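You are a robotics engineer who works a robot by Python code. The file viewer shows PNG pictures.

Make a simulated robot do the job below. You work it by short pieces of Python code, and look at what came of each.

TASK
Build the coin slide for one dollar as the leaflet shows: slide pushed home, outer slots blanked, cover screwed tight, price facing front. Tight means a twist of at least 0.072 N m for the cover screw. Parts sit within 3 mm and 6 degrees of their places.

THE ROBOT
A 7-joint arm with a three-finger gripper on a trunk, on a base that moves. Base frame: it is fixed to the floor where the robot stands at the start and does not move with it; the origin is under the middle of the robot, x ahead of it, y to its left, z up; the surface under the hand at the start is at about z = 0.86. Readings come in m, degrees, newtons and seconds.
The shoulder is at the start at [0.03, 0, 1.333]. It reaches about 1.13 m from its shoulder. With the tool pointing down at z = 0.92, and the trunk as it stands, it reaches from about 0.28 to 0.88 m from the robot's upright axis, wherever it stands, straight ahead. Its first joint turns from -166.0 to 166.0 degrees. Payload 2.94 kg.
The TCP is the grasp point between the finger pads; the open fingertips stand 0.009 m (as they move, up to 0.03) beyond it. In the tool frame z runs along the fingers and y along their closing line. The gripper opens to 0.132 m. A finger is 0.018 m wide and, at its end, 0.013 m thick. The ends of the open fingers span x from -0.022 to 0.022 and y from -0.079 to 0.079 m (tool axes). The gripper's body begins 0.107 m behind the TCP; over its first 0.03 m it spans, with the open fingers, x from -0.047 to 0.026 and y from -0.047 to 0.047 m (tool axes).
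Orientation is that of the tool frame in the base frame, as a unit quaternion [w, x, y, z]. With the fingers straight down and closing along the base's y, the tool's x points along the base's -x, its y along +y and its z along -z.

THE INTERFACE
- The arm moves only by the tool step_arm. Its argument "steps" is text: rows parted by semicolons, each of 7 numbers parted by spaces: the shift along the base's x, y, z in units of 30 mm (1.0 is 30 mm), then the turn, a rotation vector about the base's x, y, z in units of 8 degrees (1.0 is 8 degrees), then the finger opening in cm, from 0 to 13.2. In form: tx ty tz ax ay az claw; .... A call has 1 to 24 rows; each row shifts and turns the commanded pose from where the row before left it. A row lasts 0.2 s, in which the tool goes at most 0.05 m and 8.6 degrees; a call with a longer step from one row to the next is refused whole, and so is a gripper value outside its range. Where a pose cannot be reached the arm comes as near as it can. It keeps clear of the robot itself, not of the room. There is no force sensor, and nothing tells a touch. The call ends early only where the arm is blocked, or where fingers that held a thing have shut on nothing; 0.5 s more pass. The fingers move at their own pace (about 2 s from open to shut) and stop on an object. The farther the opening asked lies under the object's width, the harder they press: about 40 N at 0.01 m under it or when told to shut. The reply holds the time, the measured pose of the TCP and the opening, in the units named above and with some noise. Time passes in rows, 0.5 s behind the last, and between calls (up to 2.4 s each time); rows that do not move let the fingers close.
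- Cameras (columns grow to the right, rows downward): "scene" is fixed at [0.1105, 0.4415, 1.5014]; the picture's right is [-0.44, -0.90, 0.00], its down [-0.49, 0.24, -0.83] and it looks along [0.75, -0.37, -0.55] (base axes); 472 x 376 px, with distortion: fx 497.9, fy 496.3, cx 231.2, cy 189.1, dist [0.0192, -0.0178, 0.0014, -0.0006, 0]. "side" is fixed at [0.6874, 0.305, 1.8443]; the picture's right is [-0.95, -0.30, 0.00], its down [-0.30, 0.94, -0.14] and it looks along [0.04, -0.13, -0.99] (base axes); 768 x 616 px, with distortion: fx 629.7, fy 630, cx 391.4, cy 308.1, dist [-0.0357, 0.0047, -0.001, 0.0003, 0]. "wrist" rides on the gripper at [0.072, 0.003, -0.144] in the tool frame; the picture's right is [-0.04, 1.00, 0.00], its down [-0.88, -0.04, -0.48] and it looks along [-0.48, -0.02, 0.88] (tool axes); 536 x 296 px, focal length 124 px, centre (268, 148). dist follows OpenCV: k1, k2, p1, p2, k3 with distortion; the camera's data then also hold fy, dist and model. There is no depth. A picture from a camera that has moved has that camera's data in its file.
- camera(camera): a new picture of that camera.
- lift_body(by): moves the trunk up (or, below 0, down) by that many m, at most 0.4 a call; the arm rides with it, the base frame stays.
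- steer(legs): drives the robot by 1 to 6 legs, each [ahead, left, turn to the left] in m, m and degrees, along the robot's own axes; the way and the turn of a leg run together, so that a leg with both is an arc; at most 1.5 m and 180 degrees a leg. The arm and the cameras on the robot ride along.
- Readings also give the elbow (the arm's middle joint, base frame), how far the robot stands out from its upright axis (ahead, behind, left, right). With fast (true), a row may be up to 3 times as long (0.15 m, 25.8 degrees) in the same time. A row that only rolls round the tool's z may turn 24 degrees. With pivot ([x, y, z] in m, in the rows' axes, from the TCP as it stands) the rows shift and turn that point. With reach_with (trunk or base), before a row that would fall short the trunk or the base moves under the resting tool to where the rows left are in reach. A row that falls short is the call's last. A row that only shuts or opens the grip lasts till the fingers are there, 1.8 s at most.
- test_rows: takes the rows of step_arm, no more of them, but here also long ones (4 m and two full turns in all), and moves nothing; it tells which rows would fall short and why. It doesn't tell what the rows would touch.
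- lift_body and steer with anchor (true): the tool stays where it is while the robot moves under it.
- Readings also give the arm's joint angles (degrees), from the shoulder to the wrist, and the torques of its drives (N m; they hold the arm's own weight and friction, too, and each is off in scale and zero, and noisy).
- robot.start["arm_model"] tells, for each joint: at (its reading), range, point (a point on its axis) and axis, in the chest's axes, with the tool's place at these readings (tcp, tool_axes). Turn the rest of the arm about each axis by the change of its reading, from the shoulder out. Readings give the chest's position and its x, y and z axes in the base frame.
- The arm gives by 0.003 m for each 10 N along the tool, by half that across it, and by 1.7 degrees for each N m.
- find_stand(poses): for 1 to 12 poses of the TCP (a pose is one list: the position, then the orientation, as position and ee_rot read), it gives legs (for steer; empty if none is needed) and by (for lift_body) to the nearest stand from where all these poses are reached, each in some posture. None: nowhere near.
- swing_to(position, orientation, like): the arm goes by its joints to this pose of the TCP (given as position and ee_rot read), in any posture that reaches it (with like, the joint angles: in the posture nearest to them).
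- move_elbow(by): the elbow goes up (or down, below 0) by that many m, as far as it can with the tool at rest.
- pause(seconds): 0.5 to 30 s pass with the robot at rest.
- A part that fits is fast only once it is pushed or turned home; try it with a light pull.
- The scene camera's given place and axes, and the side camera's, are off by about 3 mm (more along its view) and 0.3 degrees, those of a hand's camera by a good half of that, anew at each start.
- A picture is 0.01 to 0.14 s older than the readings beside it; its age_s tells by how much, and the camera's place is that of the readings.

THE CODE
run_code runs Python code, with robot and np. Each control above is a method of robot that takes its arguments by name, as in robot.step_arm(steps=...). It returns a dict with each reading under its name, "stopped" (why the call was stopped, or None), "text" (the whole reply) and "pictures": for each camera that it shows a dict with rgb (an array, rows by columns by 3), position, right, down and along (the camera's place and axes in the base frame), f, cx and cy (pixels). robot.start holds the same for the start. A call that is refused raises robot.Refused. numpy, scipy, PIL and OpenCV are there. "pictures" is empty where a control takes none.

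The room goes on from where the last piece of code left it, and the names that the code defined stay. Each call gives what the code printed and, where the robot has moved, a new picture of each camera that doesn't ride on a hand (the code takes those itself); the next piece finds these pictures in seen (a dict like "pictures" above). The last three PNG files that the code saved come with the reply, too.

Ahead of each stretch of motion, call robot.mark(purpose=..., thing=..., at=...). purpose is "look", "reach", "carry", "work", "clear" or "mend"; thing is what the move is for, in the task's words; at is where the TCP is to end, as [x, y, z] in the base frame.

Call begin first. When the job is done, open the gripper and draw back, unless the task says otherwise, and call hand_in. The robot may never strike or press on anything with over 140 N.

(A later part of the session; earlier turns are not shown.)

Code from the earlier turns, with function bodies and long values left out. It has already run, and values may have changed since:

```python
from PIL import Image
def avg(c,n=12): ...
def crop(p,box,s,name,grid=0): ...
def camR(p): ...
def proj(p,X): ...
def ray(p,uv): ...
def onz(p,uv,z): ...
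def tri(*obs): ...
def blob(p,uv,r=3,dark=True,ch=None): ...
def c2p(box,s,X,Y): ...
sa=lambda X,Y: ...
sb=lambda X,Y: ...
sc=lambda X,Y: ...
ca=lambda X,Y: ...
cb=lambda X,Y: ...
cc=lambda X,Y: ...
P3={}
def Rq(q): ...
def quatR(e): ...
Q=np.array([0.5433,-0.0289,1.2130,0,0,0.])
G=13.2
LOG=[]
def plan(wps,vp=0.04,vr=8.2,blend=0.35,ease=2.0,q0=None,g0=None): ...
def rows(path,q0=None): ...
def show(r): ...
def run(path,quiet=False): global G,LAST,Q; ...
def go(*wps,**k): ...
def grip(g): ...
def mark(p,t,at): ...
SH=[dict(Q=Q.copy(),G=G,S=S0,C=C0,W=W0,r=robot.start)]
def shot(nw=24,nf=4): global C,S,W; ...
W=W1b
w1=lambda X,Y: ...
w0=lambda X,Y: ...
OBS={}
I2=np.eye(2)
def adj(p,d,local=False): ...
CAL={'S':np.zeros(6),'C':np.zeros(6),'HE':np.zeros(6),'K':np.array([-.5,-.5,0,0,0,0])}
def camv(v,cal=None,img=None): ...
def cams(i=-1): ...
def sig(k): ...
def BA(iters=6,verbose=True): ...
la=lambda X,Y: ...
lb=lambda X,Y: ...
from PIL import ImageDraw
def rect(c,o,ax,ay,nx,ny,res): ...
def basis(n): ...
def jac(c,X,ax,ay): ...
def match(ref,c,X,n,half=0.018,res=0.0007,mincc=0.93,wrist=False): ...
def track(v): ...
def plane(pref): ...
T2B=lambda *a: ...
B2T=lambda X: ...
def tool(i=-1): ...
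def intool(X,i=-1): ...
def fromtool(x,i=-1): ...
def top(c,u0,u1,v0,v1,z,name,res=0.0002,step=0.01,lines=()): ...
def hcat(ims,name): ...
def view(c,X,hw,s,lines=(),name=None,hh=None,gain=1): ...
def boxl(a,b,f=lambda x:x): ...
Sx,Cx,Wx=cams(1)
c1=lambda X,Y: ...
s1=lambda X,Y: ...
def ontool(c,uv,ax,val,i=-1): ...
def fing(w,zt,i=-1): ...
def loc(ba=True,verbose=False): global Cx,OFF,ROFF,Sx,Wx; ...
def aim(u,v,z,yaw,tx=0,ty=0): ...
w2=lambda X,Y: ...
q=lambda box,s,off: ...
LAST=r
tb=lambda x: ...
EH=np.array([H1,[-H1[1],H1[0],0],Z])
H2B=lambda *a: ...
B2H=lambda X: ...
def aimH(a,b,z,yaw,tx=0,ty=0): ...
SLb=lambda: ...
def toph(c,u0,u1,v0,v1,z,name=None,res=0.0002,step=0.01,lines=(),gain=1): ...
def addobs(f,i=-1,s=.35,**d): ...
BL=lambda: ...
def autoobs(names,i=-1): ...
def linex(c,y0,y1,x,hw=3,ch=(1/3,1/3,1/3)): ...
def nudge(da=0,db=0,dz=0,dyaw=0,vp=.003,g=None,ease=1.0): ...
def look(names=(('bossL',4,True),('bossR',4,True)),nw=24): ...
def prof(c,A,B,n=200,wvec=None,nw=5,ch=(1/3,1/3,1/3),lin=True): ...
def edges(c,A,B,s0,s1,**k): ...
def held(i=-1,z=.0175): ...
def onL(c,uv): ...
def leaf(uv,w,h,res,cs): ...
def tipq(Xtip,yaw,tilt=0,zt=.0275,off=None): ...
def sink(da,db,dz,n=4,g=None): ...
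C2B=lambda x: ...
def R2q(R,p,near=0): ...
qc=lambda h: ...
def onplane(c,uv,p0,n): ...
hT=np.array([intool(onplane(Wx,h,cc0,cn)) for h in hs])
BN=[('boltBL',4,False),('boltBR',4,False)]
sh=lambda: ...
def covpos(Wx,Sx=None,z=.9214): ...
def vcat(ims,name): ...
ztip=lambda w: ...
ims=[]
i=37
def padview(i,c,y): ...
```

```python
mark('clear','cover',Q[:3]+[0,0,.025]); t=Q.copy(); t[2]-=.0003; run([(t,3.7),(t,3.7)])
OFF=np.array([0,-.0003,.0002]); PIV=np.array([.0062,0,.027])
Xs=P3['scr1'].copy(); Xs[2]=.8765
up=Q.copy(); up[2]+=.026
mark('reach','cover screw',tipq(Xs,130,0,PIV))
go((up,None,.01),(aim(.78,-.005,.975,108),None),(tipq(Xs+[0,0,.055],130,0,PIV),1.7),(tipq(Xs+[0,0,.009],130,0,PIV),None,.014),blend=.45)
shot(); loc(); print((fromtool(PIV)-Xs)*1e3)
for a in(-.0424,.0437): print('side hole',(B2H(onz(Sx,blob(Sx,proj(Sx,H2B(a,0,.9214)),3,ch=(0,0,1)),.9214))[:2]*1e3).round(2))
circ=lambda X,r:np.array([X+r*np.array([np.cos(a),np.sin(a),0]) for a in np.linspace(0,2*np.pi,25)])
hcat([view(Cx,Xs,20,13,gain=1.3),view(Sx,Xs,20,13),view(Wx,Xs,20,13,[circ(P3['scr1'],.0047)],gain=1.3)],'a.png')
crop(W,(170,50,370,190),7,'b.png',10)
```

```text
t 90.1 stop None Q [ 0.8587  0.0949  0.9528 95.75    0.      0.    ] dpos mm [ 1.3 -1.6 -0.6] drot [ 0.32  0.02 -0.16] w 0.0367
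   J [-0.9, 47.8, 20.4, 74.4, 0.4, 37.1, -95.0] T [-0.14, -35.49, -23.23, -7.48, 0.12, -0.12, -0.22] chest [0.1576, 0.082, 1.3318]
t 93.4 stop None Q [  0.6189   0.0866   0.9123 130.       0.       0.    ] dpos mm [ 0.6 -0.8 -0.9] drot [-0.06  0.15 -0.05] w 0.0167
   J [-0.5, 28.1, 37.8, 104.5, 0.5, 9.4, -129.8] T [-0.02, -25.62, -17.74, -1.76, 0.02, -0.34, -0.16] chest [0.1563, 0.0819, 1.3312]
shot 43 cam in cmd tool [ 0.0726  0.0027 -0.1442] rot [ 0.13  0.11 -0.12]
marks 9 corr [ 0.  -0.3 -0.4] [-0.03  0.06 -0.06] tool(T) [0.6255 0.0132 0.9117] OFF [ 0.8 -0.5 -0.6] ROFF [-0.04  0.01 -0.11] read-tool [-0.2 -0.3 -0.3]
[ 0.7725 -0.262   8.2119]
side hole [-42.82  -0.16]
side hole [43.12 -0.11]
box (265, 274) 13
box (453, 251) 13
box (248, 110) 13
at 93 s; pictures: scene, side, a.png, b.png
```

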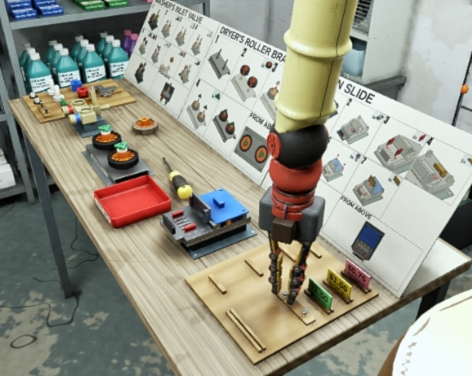

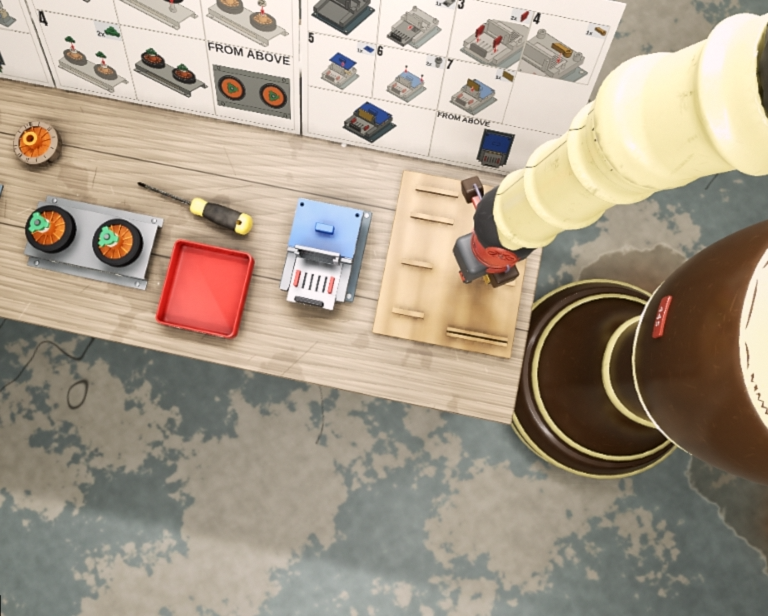

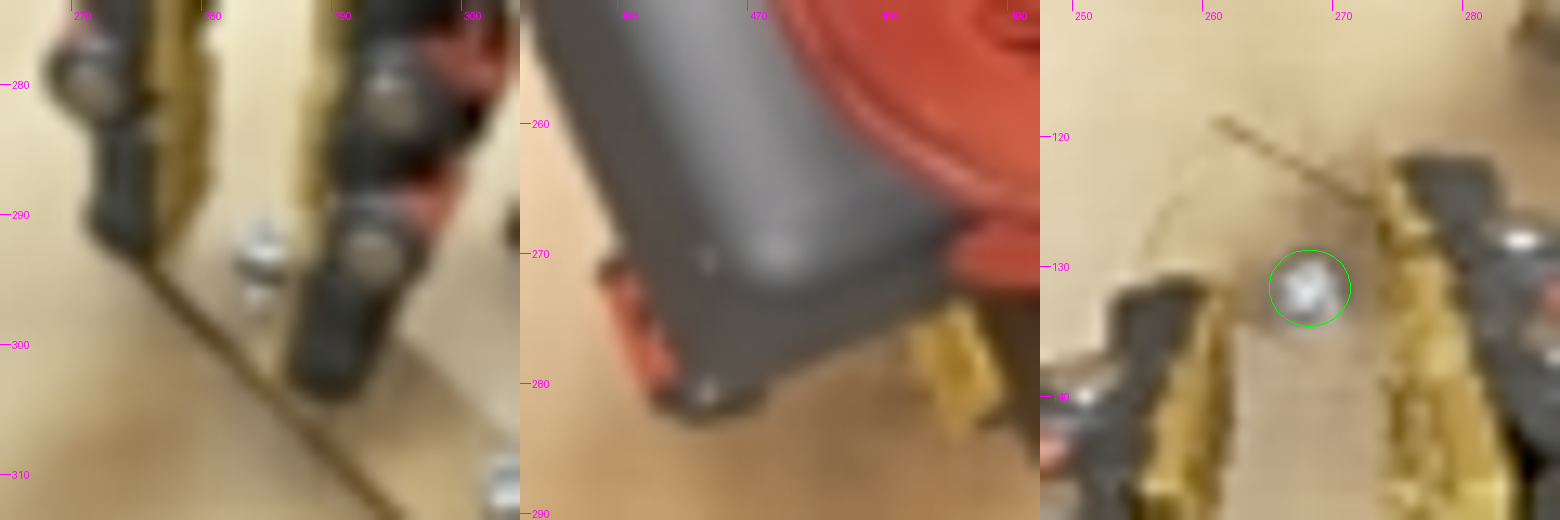

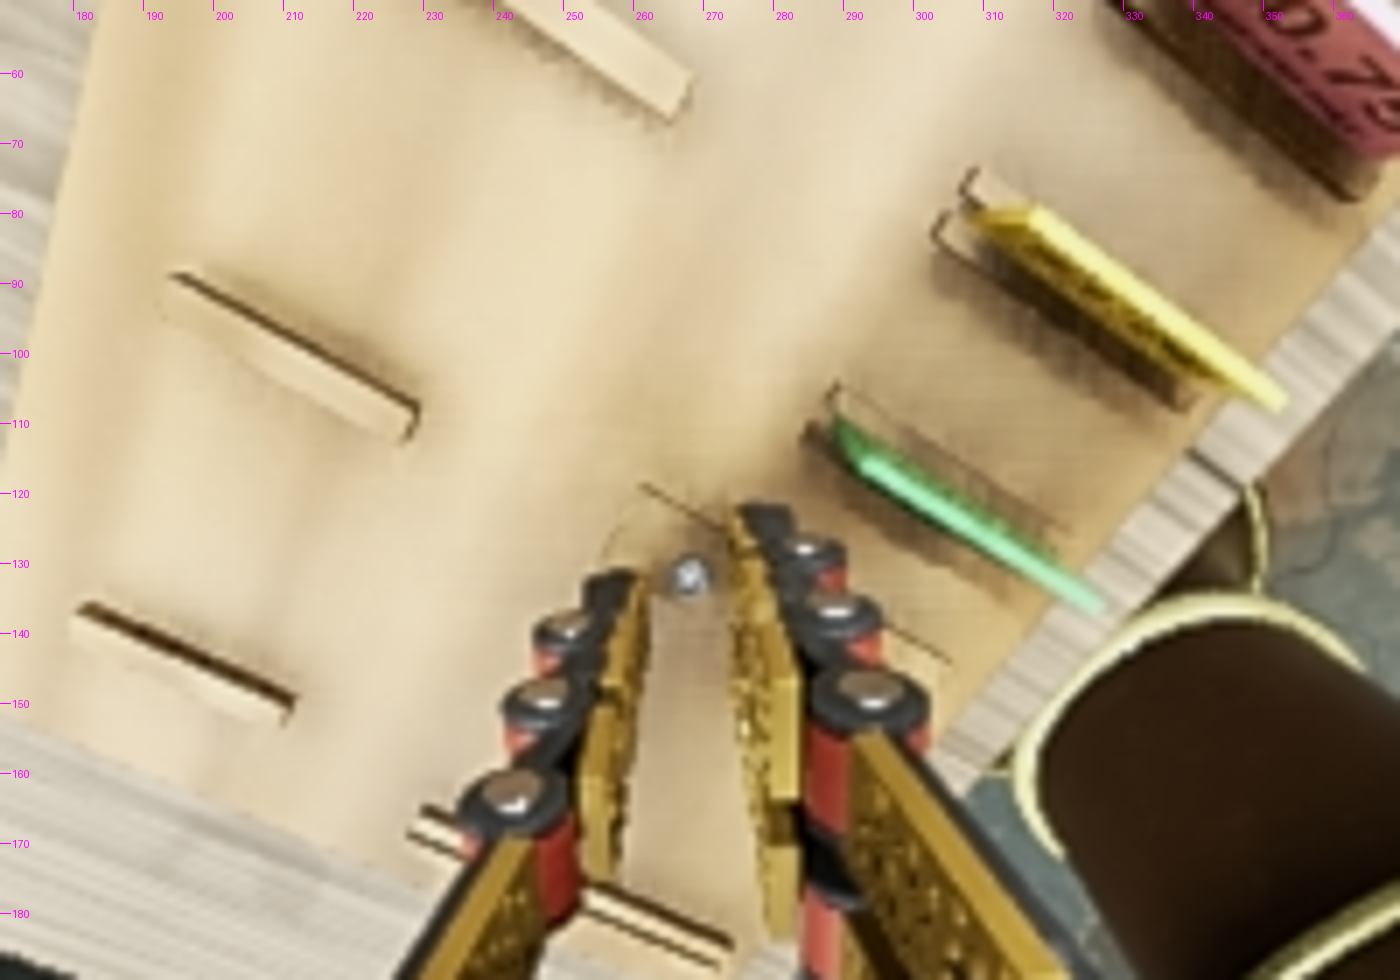

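```python
addobs(q((170,50),7,0),yelA=(1031,211),yelB=(1284,404)); loc()
def head(c,X,r=4): return blob(c,proj(c,X),r,False,ch=(-.3,0,1))
print(head(Wx,P3['scr1'])-proj(Wx,P3['scr1']))
t=Q.copy(); t[:3]+=Xs-fromtool(PIV)
go((t,None),vp=.005,ease=1); shot(); loc(); print('before closing',intool(onz(Wx,head(Wx,P3['scr1']),.8808)))
hcat([view(Cx,Xs,20,13,gain=1.3),view(Wx,Xs,20,13,[circ(P3['scr1'],.0047),fromtool([[.004,.008,.023],[.004,-.008,.023]]),fromtool([[.009,.008,.023],[.009,-.008,.023]])],gain=1.3)],'a.png')
```

```text
marks 9 corr [ 0.2 -0.6 -0. ] [-0.04  0.09 -0.02] tool(T) [0.6255 0.0129 0.912 ] OFF [ 0.8 -0.9 -0.3] ROFF [-0.05  0.03 -0.07] read-tool [-0.2  0.  -0.6]
[0.2863 0.2802]
t 94.5 stop None Q [  0.6181   0.0872   0.9038 130.       0.       0.    ] dpos mm [ 0.8 -0.6 -0.4] drot [-0.06  0.15 -0.05] w 0.0167
   J [-0.5, 29.1, 38.3, 103.9, 0.5, 8.5, -129.8] T [-0.34, -24.91, -17.57, -2.15, 0.17, -0.37, -0.23] chest [0.1559, 0.0819, 1.3312]
shot 44 cam in cmd tool [ 0.0746  0.0026 -0.1437] rot [ 0.15  0.18 -0.09]
marks 10 corr [-0.6  0.4  0.2] [ 0.06  0.03 -0.01] tool(T) [0.6252 0.0133 0.9034] OFF [ 1.3 -1.1 -0.3] ROFF [ 0.08  0.05 -0.02] read-tool [-0.5  0.5 -0. ]
before closing [ 0.0051 -0.0001  0.0226]
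box (265, 274) 13
box (248, 112) 13
at 94 s; pictures: scene, side, a.png
```

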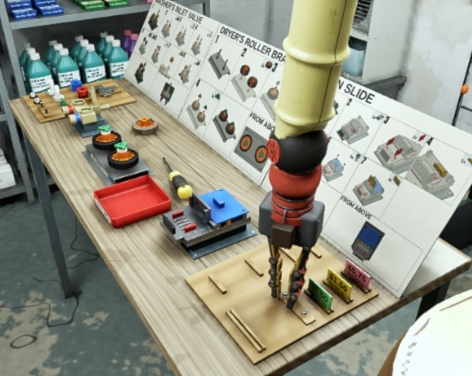

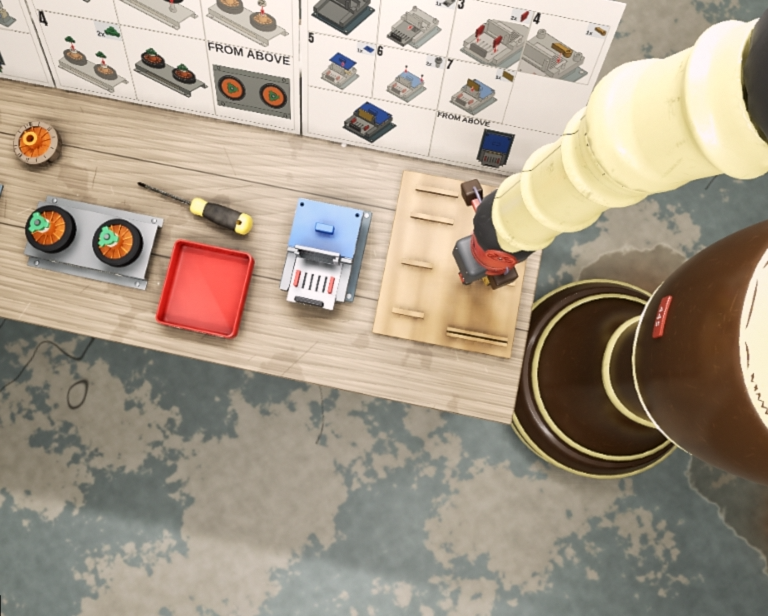

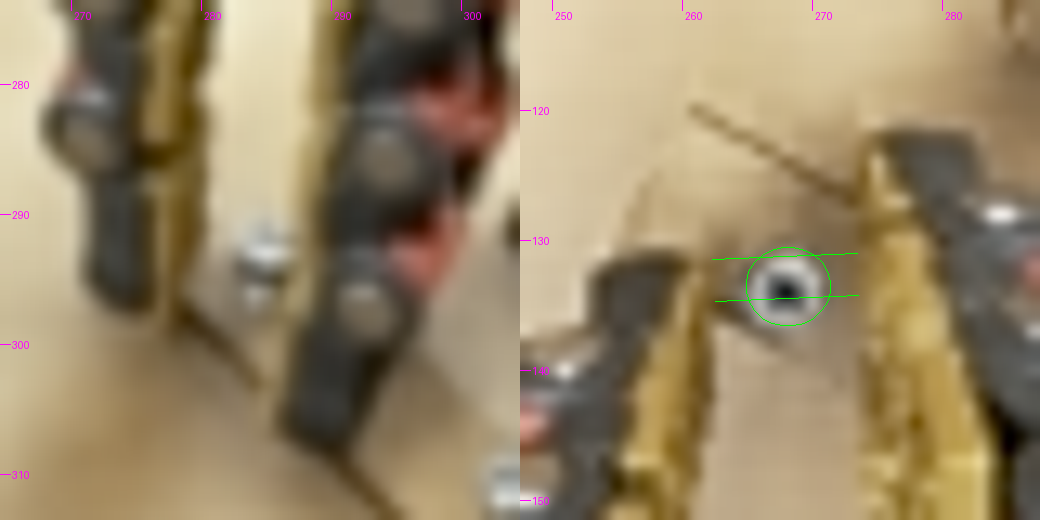

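```python
t=Q.copy(); t[:3]-=Rq(Q)[:,0]*.001
run([(t,1.7),(t,0),(t,0),(t,0)]); shot(); loc()
uv=blob(Wx,proj(Wx,P3['scr1']),2); print(uv,intool(onz(Wx,uv,.8805)),intool(P3['scr1']))
hcat([view(Cx,Xs,20,13,gain=1.3),view(Wx,Xs,20,13,gain=1.3),view(Wx,Xs,20,13,[circ(P3['scr1'],.0047),fromtool([[.004,.008,.023],[.004,-.008,.023]]),fromtool([[.009,.008,.023],[.009,-.008,.023]])],gain=1.3)],'a.png')
```

```text
t 95.9 stop None Q [  0.6174   0.088    0.9038 130.       0.       0.    ] dpos mm [ 2.5  0.1 -1.6] drot [-0.06  0.15 -0.05] w 0.0089
   J [-0.7, 29.1, 38.2, 103.9, 0.2, 8.6, -129.3] T [-0.48, -24.91, -17.7, -1.89, 0.05, -0.26, -0.2] chest [0.156, 0.0818, 1.3312]
shot 45 cam in cmd tool [ 0.072   0.0017 -0.1447] rot [ 0.1   0.11 -0.13]
marks 12 corr [ 0.2 -0.8 -0.5] [-0.07  0.04 -0.07] tool(T) [0.6248 0.015  0.9035] OFF [ 1.3 -0.2 -0.2] ROFF [-0.1  -0.01 -0.13] read-tool [ 1.2  0.3 -1.3]
[266.3486 133.0794] [ 0.0062 -0.0023  0.023 ] [0.0073 0.0007 0.0219]
box (265, 274) 13
box (248, 111) 13
box (248, 111) 13
at 96 s; pictures: scene, side, a.png
```

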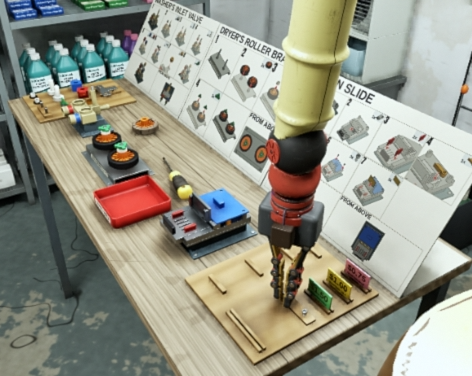

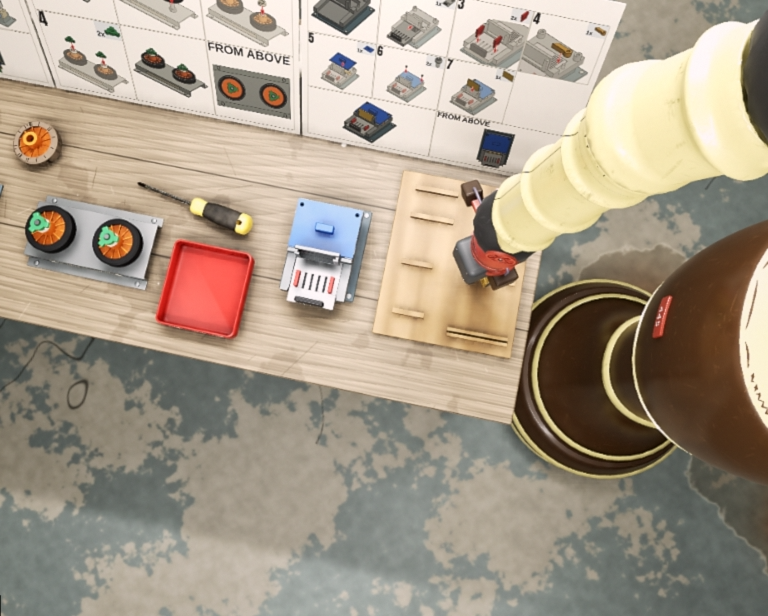

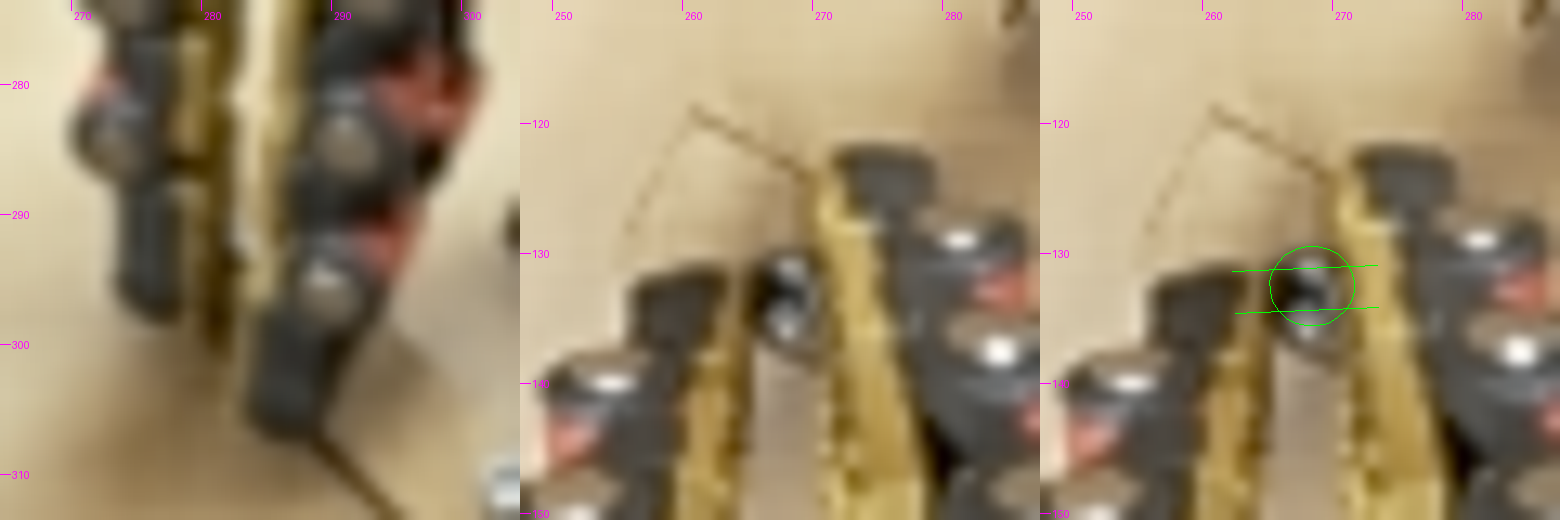

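```python
up=Q.copy(); up[2]+=.03
OFF=np.array([.0007,-.0006,-.0002]); ST=np.array([.0061,0,.0365])
XL=H2B(.0434,0,.9214); XR=H2B(-.0426,0,.9214)
mark('carry','cover screw',tipq(XL,163,0,ST))
go((up,None,.01),(tipq(XL+[-.17,0,.035],140,0,ST),None),(tipq(XL+[0,0,.03],163,0,ST),None),(tipq(XL+[0,0,.007],163,0,ST),None,.01),blend=.45)
P3['cvR']=H2B(-.04282,-.00016,.9214); P3['cvL']=H2B(.04312,-.00011,.9214)
for k in('cvR','cvL'):
    s_,c_,_=cams(45); OBS['S',k]=(blob(s_,proj(s_,P3[k]),3,ch=(0,0,1)),I2/.12)
look([('cvR',3,True),('boltBR',3,False)]); print(B2H(fromtool(ST)))
SL=lambda:[circ(fromtool(ST-[0,0,.014]),.0047),circ(fromtool(ST),.0025)]
hcat([view(Cx,XL+[0,0,.01],16,17,gain=1.3),view(Sx,XL,16,17),view(Wx,XL+[0,0,.01],16,17,gain=1.3)],'a.png')
hcat([view(Cx,XL+[0,0,.01],16,17,SL(),gain=1.3),view(Sx,XL,16,17,SL()),view(Wx,XL+[0,0,.01],16,17,SL()+[circ(P3['cvL'],.003)],gain=1.3)],'c.png')
crop(W,(170,50,370,190),7,'b.png',10)
```

```text
t 99.6 stop None Q [  0.8989   0.074    0.9651 163.       0.       0.    ] dpos mm [ 1.4 -2.  -0.3] drot [0.24 0.08 0.09] w 0.0089
   J [0.8, 51.5, 18.7, 66.2, 0.3, 43.5, -164.0] T [-0.87, -37.38, -24.71, -8.67, -0.03, -0.32, -0.15] chest [0.1588, 0.0813, 1.3327]
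shot 46 cam in cmd tool [ 0.0751  0.0036 -0.144 ] rot [0.26 0.32 0.12]
cvR [ 2.06 -0.48]
boltBR [5.31 3.68]
marks 27 corr [-0.6  0.1 -0.1] [-0.09  0.04 -0.11] tool(T) [ 0.9031 -0.0327  0.9649] OFF [ 1.8 -1.1 -0.2] ROFF [0.15 0.15 0.08] read-tool [-0.4 -0.9 -0.1]
tool H [0.0388 0.0017 0.9649]
[ 0.0444 -0.0005  0.9284]
box (204, 170) 17
box (285, 187) 17
box (251, 115) 17
box (204, 170) 17
box (285, 187) 17
box (251, 115) 17
at 100 s; pictures: scene, side, a.png, c.png, b.png
```

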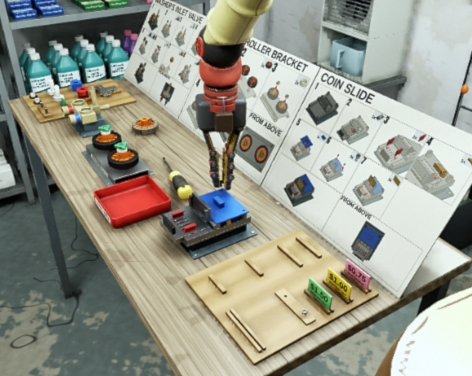

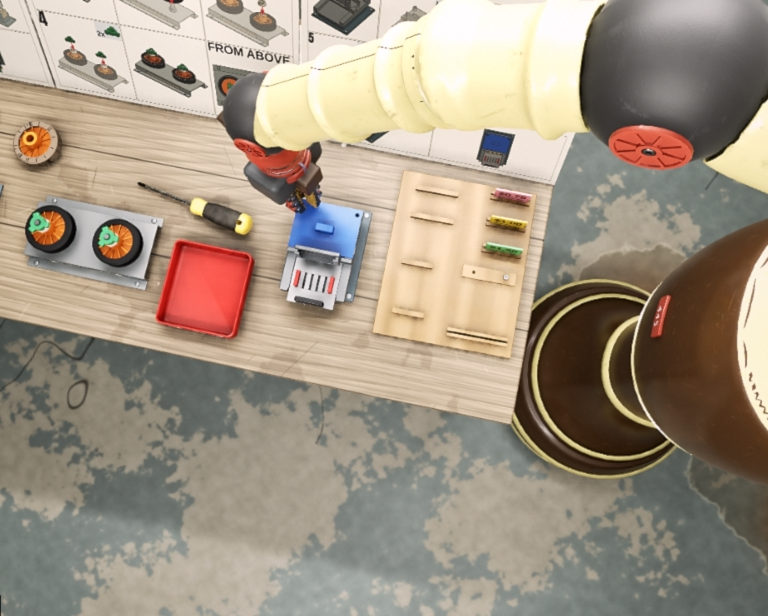

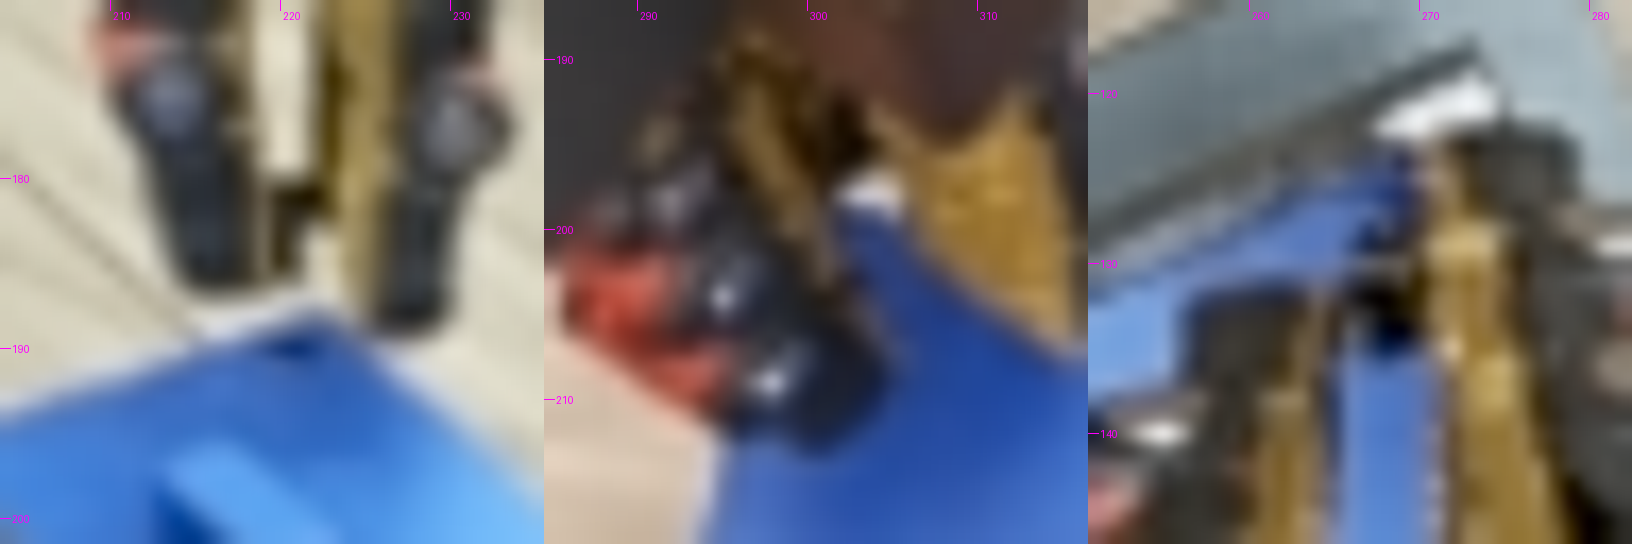

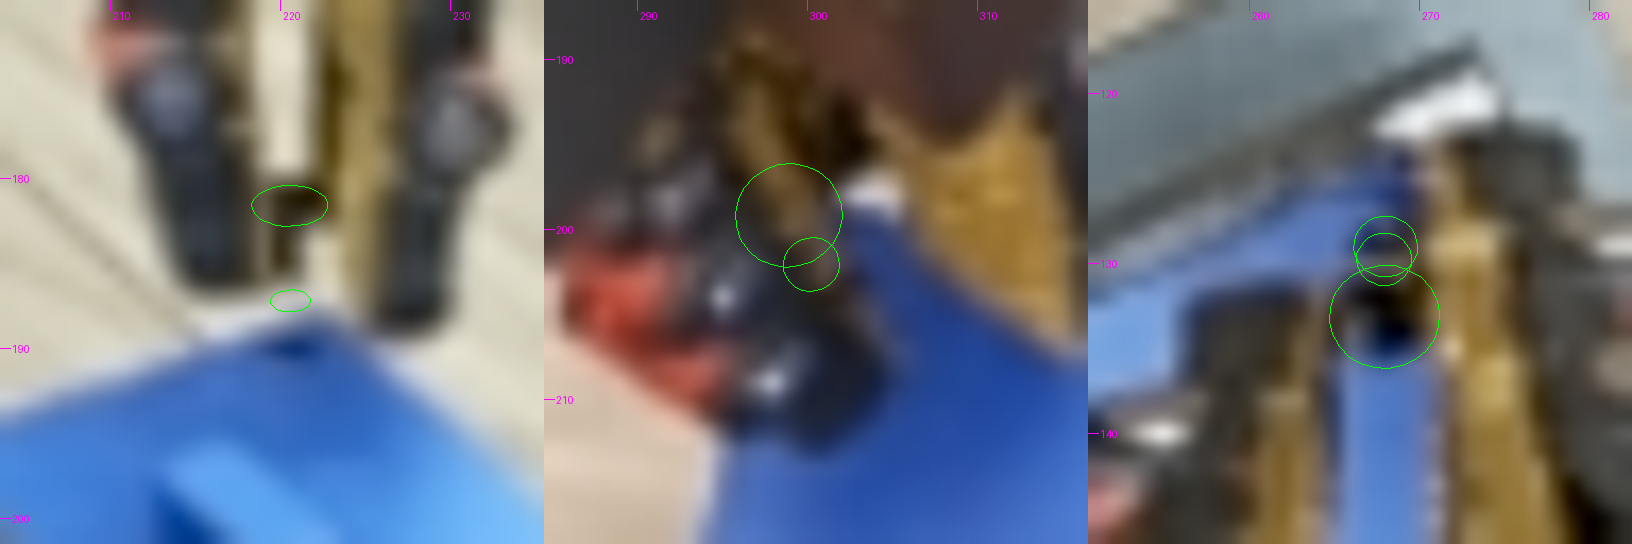

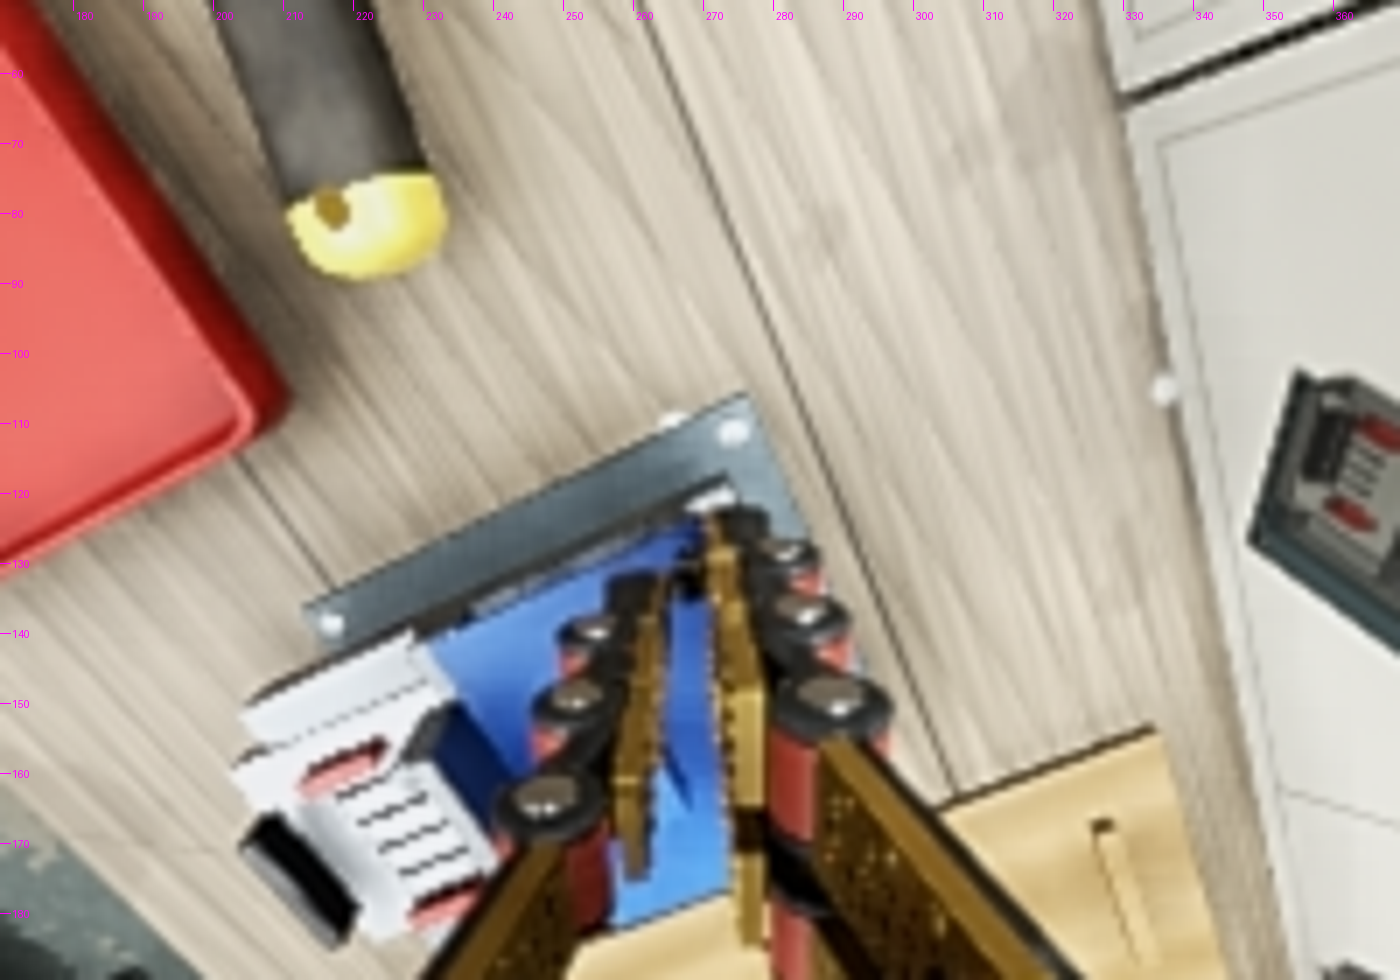

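```python
i=len(SH)-1; OBS.pop((i,'cvR')); OBS.pop((i,'boltBR'))
def autoobs(names,i=-1,tol=1.6):
    i%=len(SH); c=camv(i)
    for k,r,dark in names:
        try:
            p=proj(c,P3[k]); uv=blob(c,p,r,dark); ok=np.linalg.norm(uv-p)<tol
        except Exception: continue
        if ok: OBS[i,k]=(uv,I2/(.15 if dark else .25))
        print(k,(uv-p).round(2),'' if ok else 'skipped',end='; ')
def look(names=(),nw=24):
    shot(nw); i=len(SH)-1; CAL[i]=np.zeros(6); track(i); BA(2,False); autoobs(names,tol=.9); print(); loc(); print('tool H',B2H(tool()[0]))
autoobs([('boltBL',3,False)]); addobs(q((170,50),7,0),railFLo=(240,708)); loc()
ST=np.array([.0063,-.0002,.0365]); print(B2H(fromtool(ST)))
print('cover edge',edges(Wx,H2B(.046,.035,.9214),H2B(.054,.035,.9214),46,54,wvec=EH[1]*.012,nw=25,ch=(-1,0,1),lin=False),'S',edges(cams(45)[0],H2B(.046,.035,.9214),H2B(.056,.035,.9214),46,56,wvec=EH[1]*.012,nw=25,ch=(-1,0,1),lin=False))
i1=toph(Wx,.02,.065,-.022,.023,.9214,res=.00008,step=.005,gain=1.5)
e=(B2H(XL)-B2H(fromtool(ST)))*1e3; nudge(e[0],e[1],e[2]+1.5,vp=.002)
look([('boltBL',3,False)]); print(B2H(fromtool(ST)))
hcat([view(Cx,XL+[0,0,.01],16,17,gain=1.5),view(Wx,XL+[0,0,.01],16,17,gain=1.5),i1],'a.png')
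```

```text
boltBL [0.36 0.1 ] ; marks 26 corr [-0.6  0.1 -0.1] [-0.09  0.04 -0.11] tool(T) [ 0.9031 -0.0327  0.9649] OFF [ 1.8 -1.1 -0.2] ROFF [0.14 0.15 0.08] read-tool [-0.4 -0.9 -0.1]
[ 0.0446 -0.0004  0.9284]
cover edge [50.59] S [50.3]
t 100.7 stop None Q [  0.8976   0.0743   0.9596 163.       0.       0.    ] dpos mm [ 3.1 -0.8 -1.3] drot [0.24 0.08 0.09] w 0.0089
   J [0.8, 51.9, 18.8, 66.1, 0.3, 43.0, -163.9] T [-0.55, -37.04, -24.25, -8.2, 0.1, -0.38, -0.21] chest [0.1588, 0.0814, 1.3327]
shot 47 cam in cmd tool [ 0.0737  0.004  -0.1434] rot [ 0.09  0.29 -0.05]
boltBL [ 0.13 -0.06] ; 
marks 24 corr [0.9 0.2 0.3] [0.04 0.04 0.05] tool(T) [ 0.9019 -0.0323  0.9591] OFF [ 1.8 -1.1 -0.6] ROFF [0.1  0.12 0.07] read-tool [ 1.2  0.3 -0.8]
tool H [0.0376 0.0022 0.9591]
[0.0434 0.     0.9225]
box (204, 170) 17
box (251, 115) 17
at 101 s; pictures: scene, side, a.png
```

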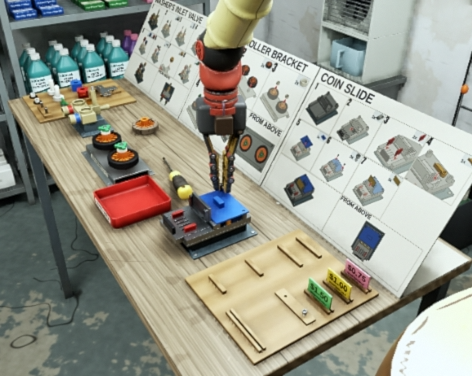

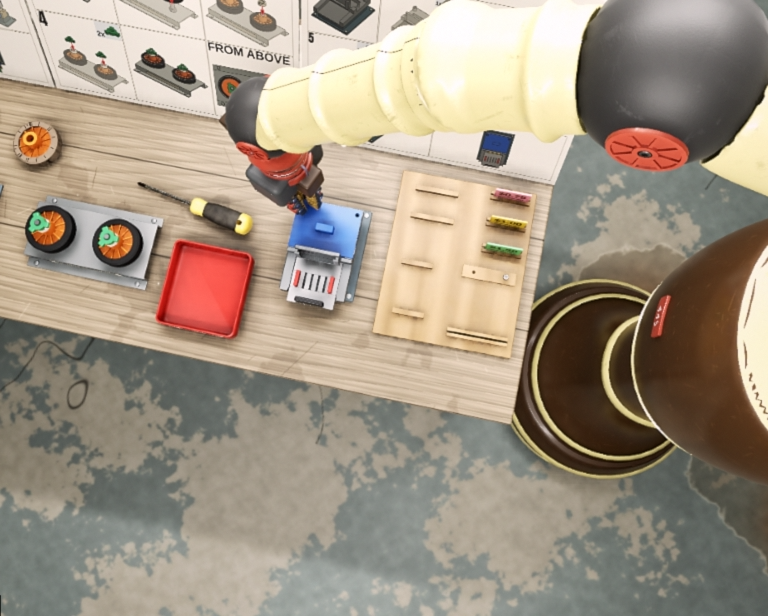

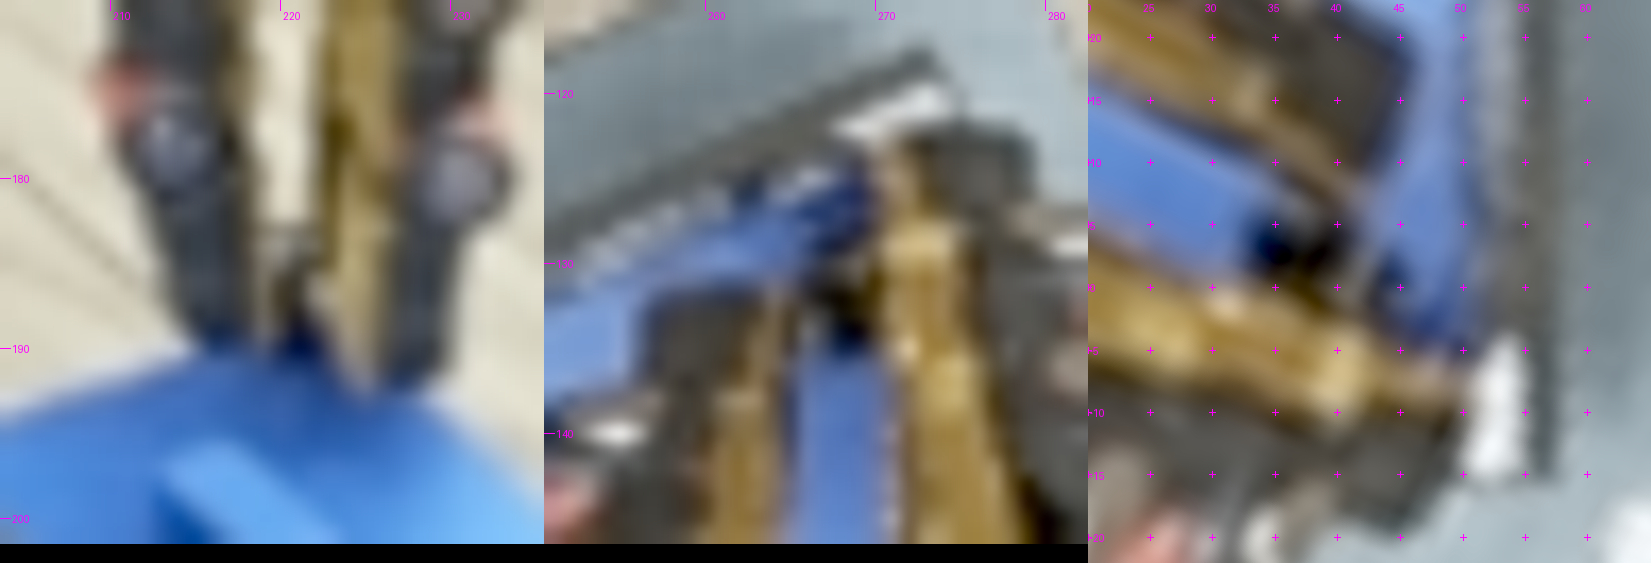

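```python
mark('work','cover screw',Q[:3]-[0,0,.0065])
sink(0,0,-6.5,n=4); look([('boltBL',3,False)]); print(B2H(fromtool(ST)))
def covR(): return (B2H(onz(Sx,blob(Sx,proj(Sx,XR),3,ch=(0,0,1)),.9214))[:2]*1e3).round(2)
print('cover hole R',covR())
hcat([view(Cx,XL+[0,0,.01],16,17,gain=1.5),view(Wx,XL+[0,0,.01],16,17,gain=1.5)],'a.png')
```

```text
t 101.8 stop None Q [  0.8976   0.0743   0.9531 163.       0.       0.    ] dpos mm [ 3.3 -1.1 -1.6] drot [0.24 0.08 0.09] w 0.0089
   J [0.8, 52.5, 19.0, 65.8, 0.3, 42.7, -163.9] T [-0.71, -37.72, -24.64, -8.79, 0.02, -0.35, -0.2] chest [0.1588, 0.0813, 1.3327]
shot 48 cam in cmd tool [ 0.0738  0.0037 -0.1435] rot [ 0.19  0.43 -0.04]
boltBL [-0.04 -0.02] ; 
marks 24 corr [ 0.5  0.1 -0.3] [-0.01 -0.04  0.03] tool(T) [ 0.9016 -0.032   0.9522] OFF [ 1.5 -0.8 -0.9] ROFF [0.15 0.18 0.06] read-tool [ 1.7 -0.2 -0.7]
tool H [0.0374 0.0025 0.9522]
[0.0431 0.0003 0.9157]
cover hole R [-42.89  -0.17]
box (204, 170) 17
box (251, 117) 17
at 102 s; pictures: scene, side, a.png
```

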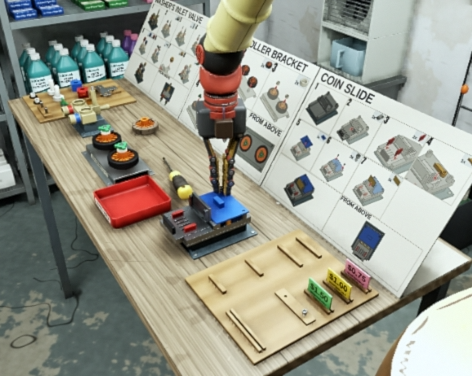

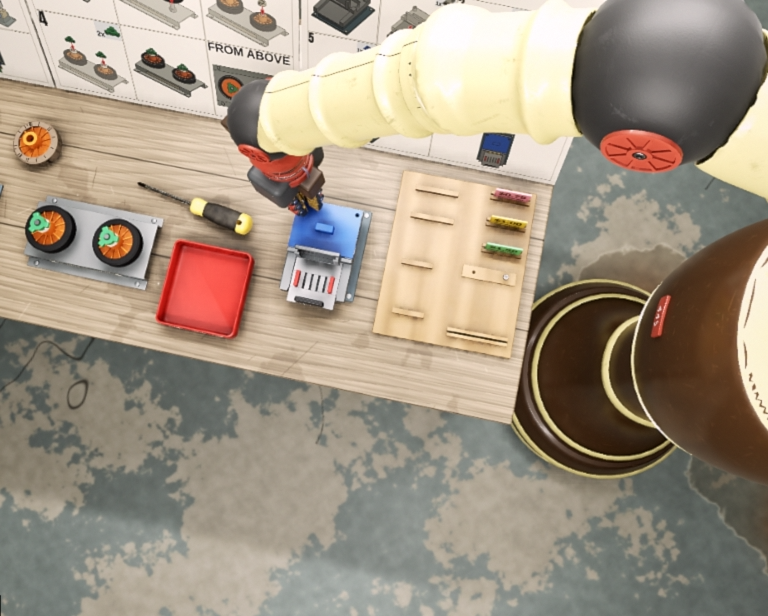

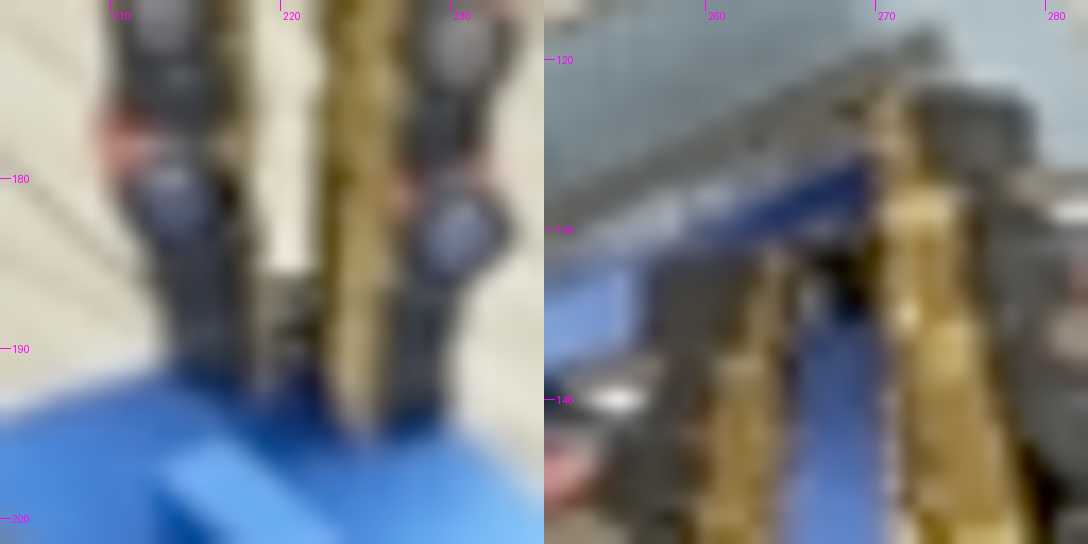

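```python
sink(.2,-.2,-3.5,n=3); look([('boltBL',3,False)]); print(B2H(fromtool(ST)))
print('cover hole R',covR())
hcat([view(Cx,XL+[0,0,.01],16,17,gain=1.5),view(Wx,XL+[0,0,.01],16,17,gain=1.5)],'a.png')
```

```text
t 102.6 stop None Q [  0.8978   0.0741   0.9496 163.       0.       0.    ] dpos mm [ 1.2 -0.5  0.8] drot [ 0.18  0.44 -0.02] w 0.0089
   J [0.8, 52.7, 19.0, 65.7, 0.4, 42.6, -164.0] T [-0.81, -36.98, -24.77, -8.96, -0.03, -0.7, -0.2] chest [0.1588, 0.0816, 1.3327]
shot 49 cam in cmd tool [ 0.075   0.0031 -0.1446] rot [ 0.28  0.36 -0.1 ]
boltBL [0.01 0.03] ; 
marks 22 corr [-0.9 -0.2 -0.2] [-0.05  0.03  0.13] tool(T) [ 0.9018 -0.0322  0.9499] OFF [ 1.5 -0.8  0.3] ROFF [0.2  0.19 0.09] read-tool [-0.3  0.3  0.5]
tool H [0.0375 0.0023 0.9499]
[0.0433 0.0002 0.9134]
cover hole R [-42.85  -0.16]
box (204, 170) 17
box (251, 118) 17
at 103 s; pictures: scene, side, a.png
```

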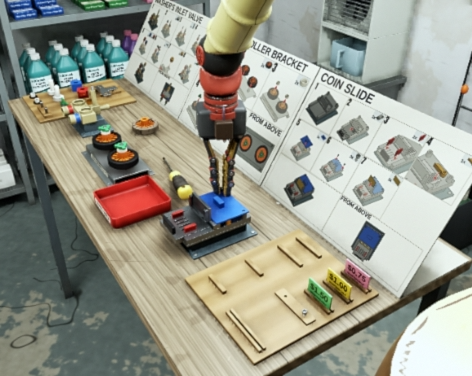

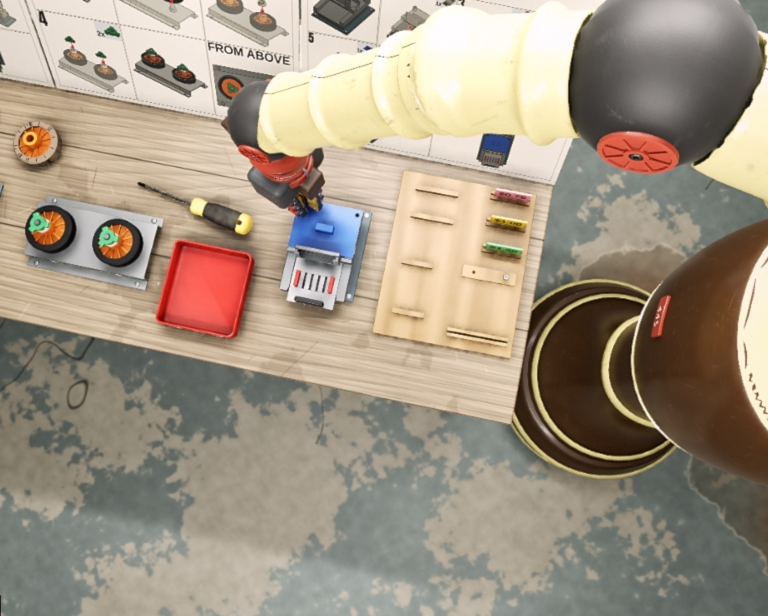

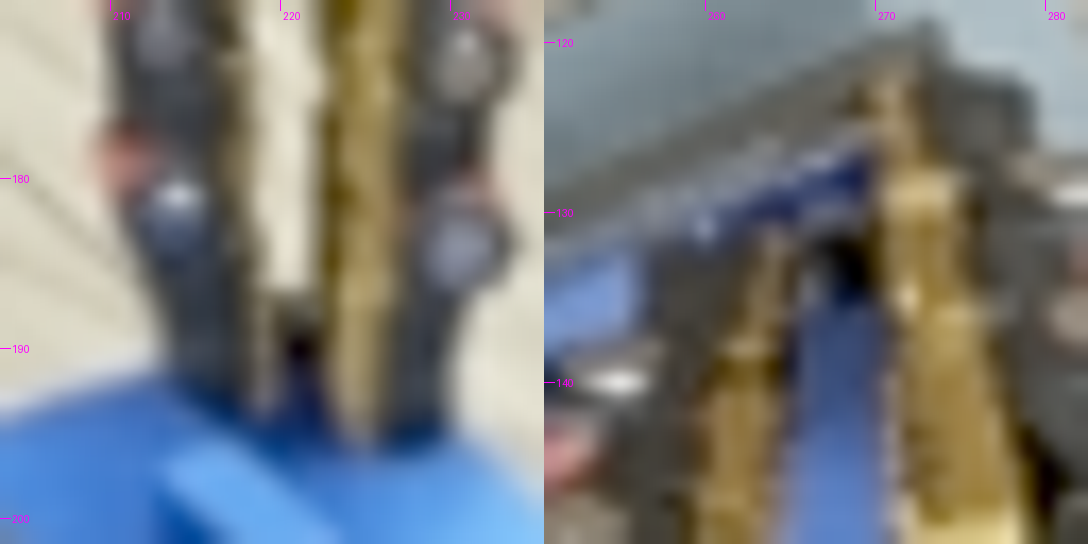

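```python
def runf(path,fast=True):
    global Q,G,LAST
    r=robot.step_arm(steps=rows(path),fast=fast); Q=path[-1][0].copy(); G=path[-1][1]; LAST=r
    LOG.append((Q.copy(),G,{k:v for k,v in r.items() if k!='pictures'})); show(r)
    if r['stopped']: print(r['text']); raise RuntimeError('stopped')
    return r
def turnpath(dpsi,dz=0,px=.0071,rate=16,g=None,q0=None,shift=(0,0,0),e=1.5):
    q0=(Q if q0 is None else q0).copy(); pv=np.array([px,0,0]); c=q0[:3]+Rq(q0)@pv
    N=max(1,int(np.ceil(abs(dpsi)/rate+e-.5))); e=min(e,N/2); tt=np.linspace(0,N,N*50+1); ss=np.cumsum(np.clip(np.minimum(tt,N-tt)/e,0,1)); ss/=ss[-1]; P=[]
    for s in ss[50::50]:
        u=q0.copy(); u[3]+=dpsi*s; u[:3]=c-Rq(u)@pv+np.array(shift)*s; u[2]+=dz*1e-3*s; P.append((u,G if g is None else g))
    return P
HALL=[('boltBL',3,False),('boltBR',3,False),('boltFR',3,False),('cvR',3,True)]
def scr(X=None,names=None):
    X=XL if X is None else X
    look(HALL if names is None else names); print('axis',B2H(fromtool(ST)),'cover hole R',covR(),'T7',LAST['joint torques'][6])
    return hcat([view(Cx,X+[0,0,.005],22,12,gain=1.5),view(Sx,X,22,12,gain=1.5),view(Wx,X+[0,0,.005],16,17,gain=1.6)],'a.png')
runf(turnpath(-90,-1.5,rate=12)); scr()
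```

```text
t 104.9 stop None Q [ 0.9067  0.0788  0.9481 73.      0.      0.    ] dpos mm [ 1.8 -0.3  1.1] drot [-0.16  0.02 -0.66] w 0.0089
   J [0.3, 53.9, 18.8, 63.6, -0.1, 43.5, -72.5] T [-0.03, -35.54, -23.56, -8.85, 0.05, -1.18, -0.29] chest [0.1568, 0.0822, 1.332]
shot 50 cam in cmd tool [ 0.0712  0.0027 -0.1469] rot [-0.07 -0.08 -0.6 ]
boltBL [-0.02  0.06] ; boltBR [0.03 0.22] ; boltFR [2.74 1.08] skipped; cvR [0.59 0.28] ; 
marks 47 corr [-0.5 -0.5 -0.6] [ 0.01  0.15 -0.08] tool(T) [ 0.9101 -0.0283  0.9496] OFF [ 0.4 -0.7  1.5] ROFF [-0.26  0.09 -0.6 ] read-tool [ 1.4  0.4 -0.4]
tool H [0.0458 0.0062 0.9496]
axis [0.0434 0.0002 0.9131] cover hole R [-42.83  -0.14] T7 -0.29
box (198, 166) 12
box (279, 181) 12
box (251, 116) 17
at 105 s; pictures: scene, side, a.png
```

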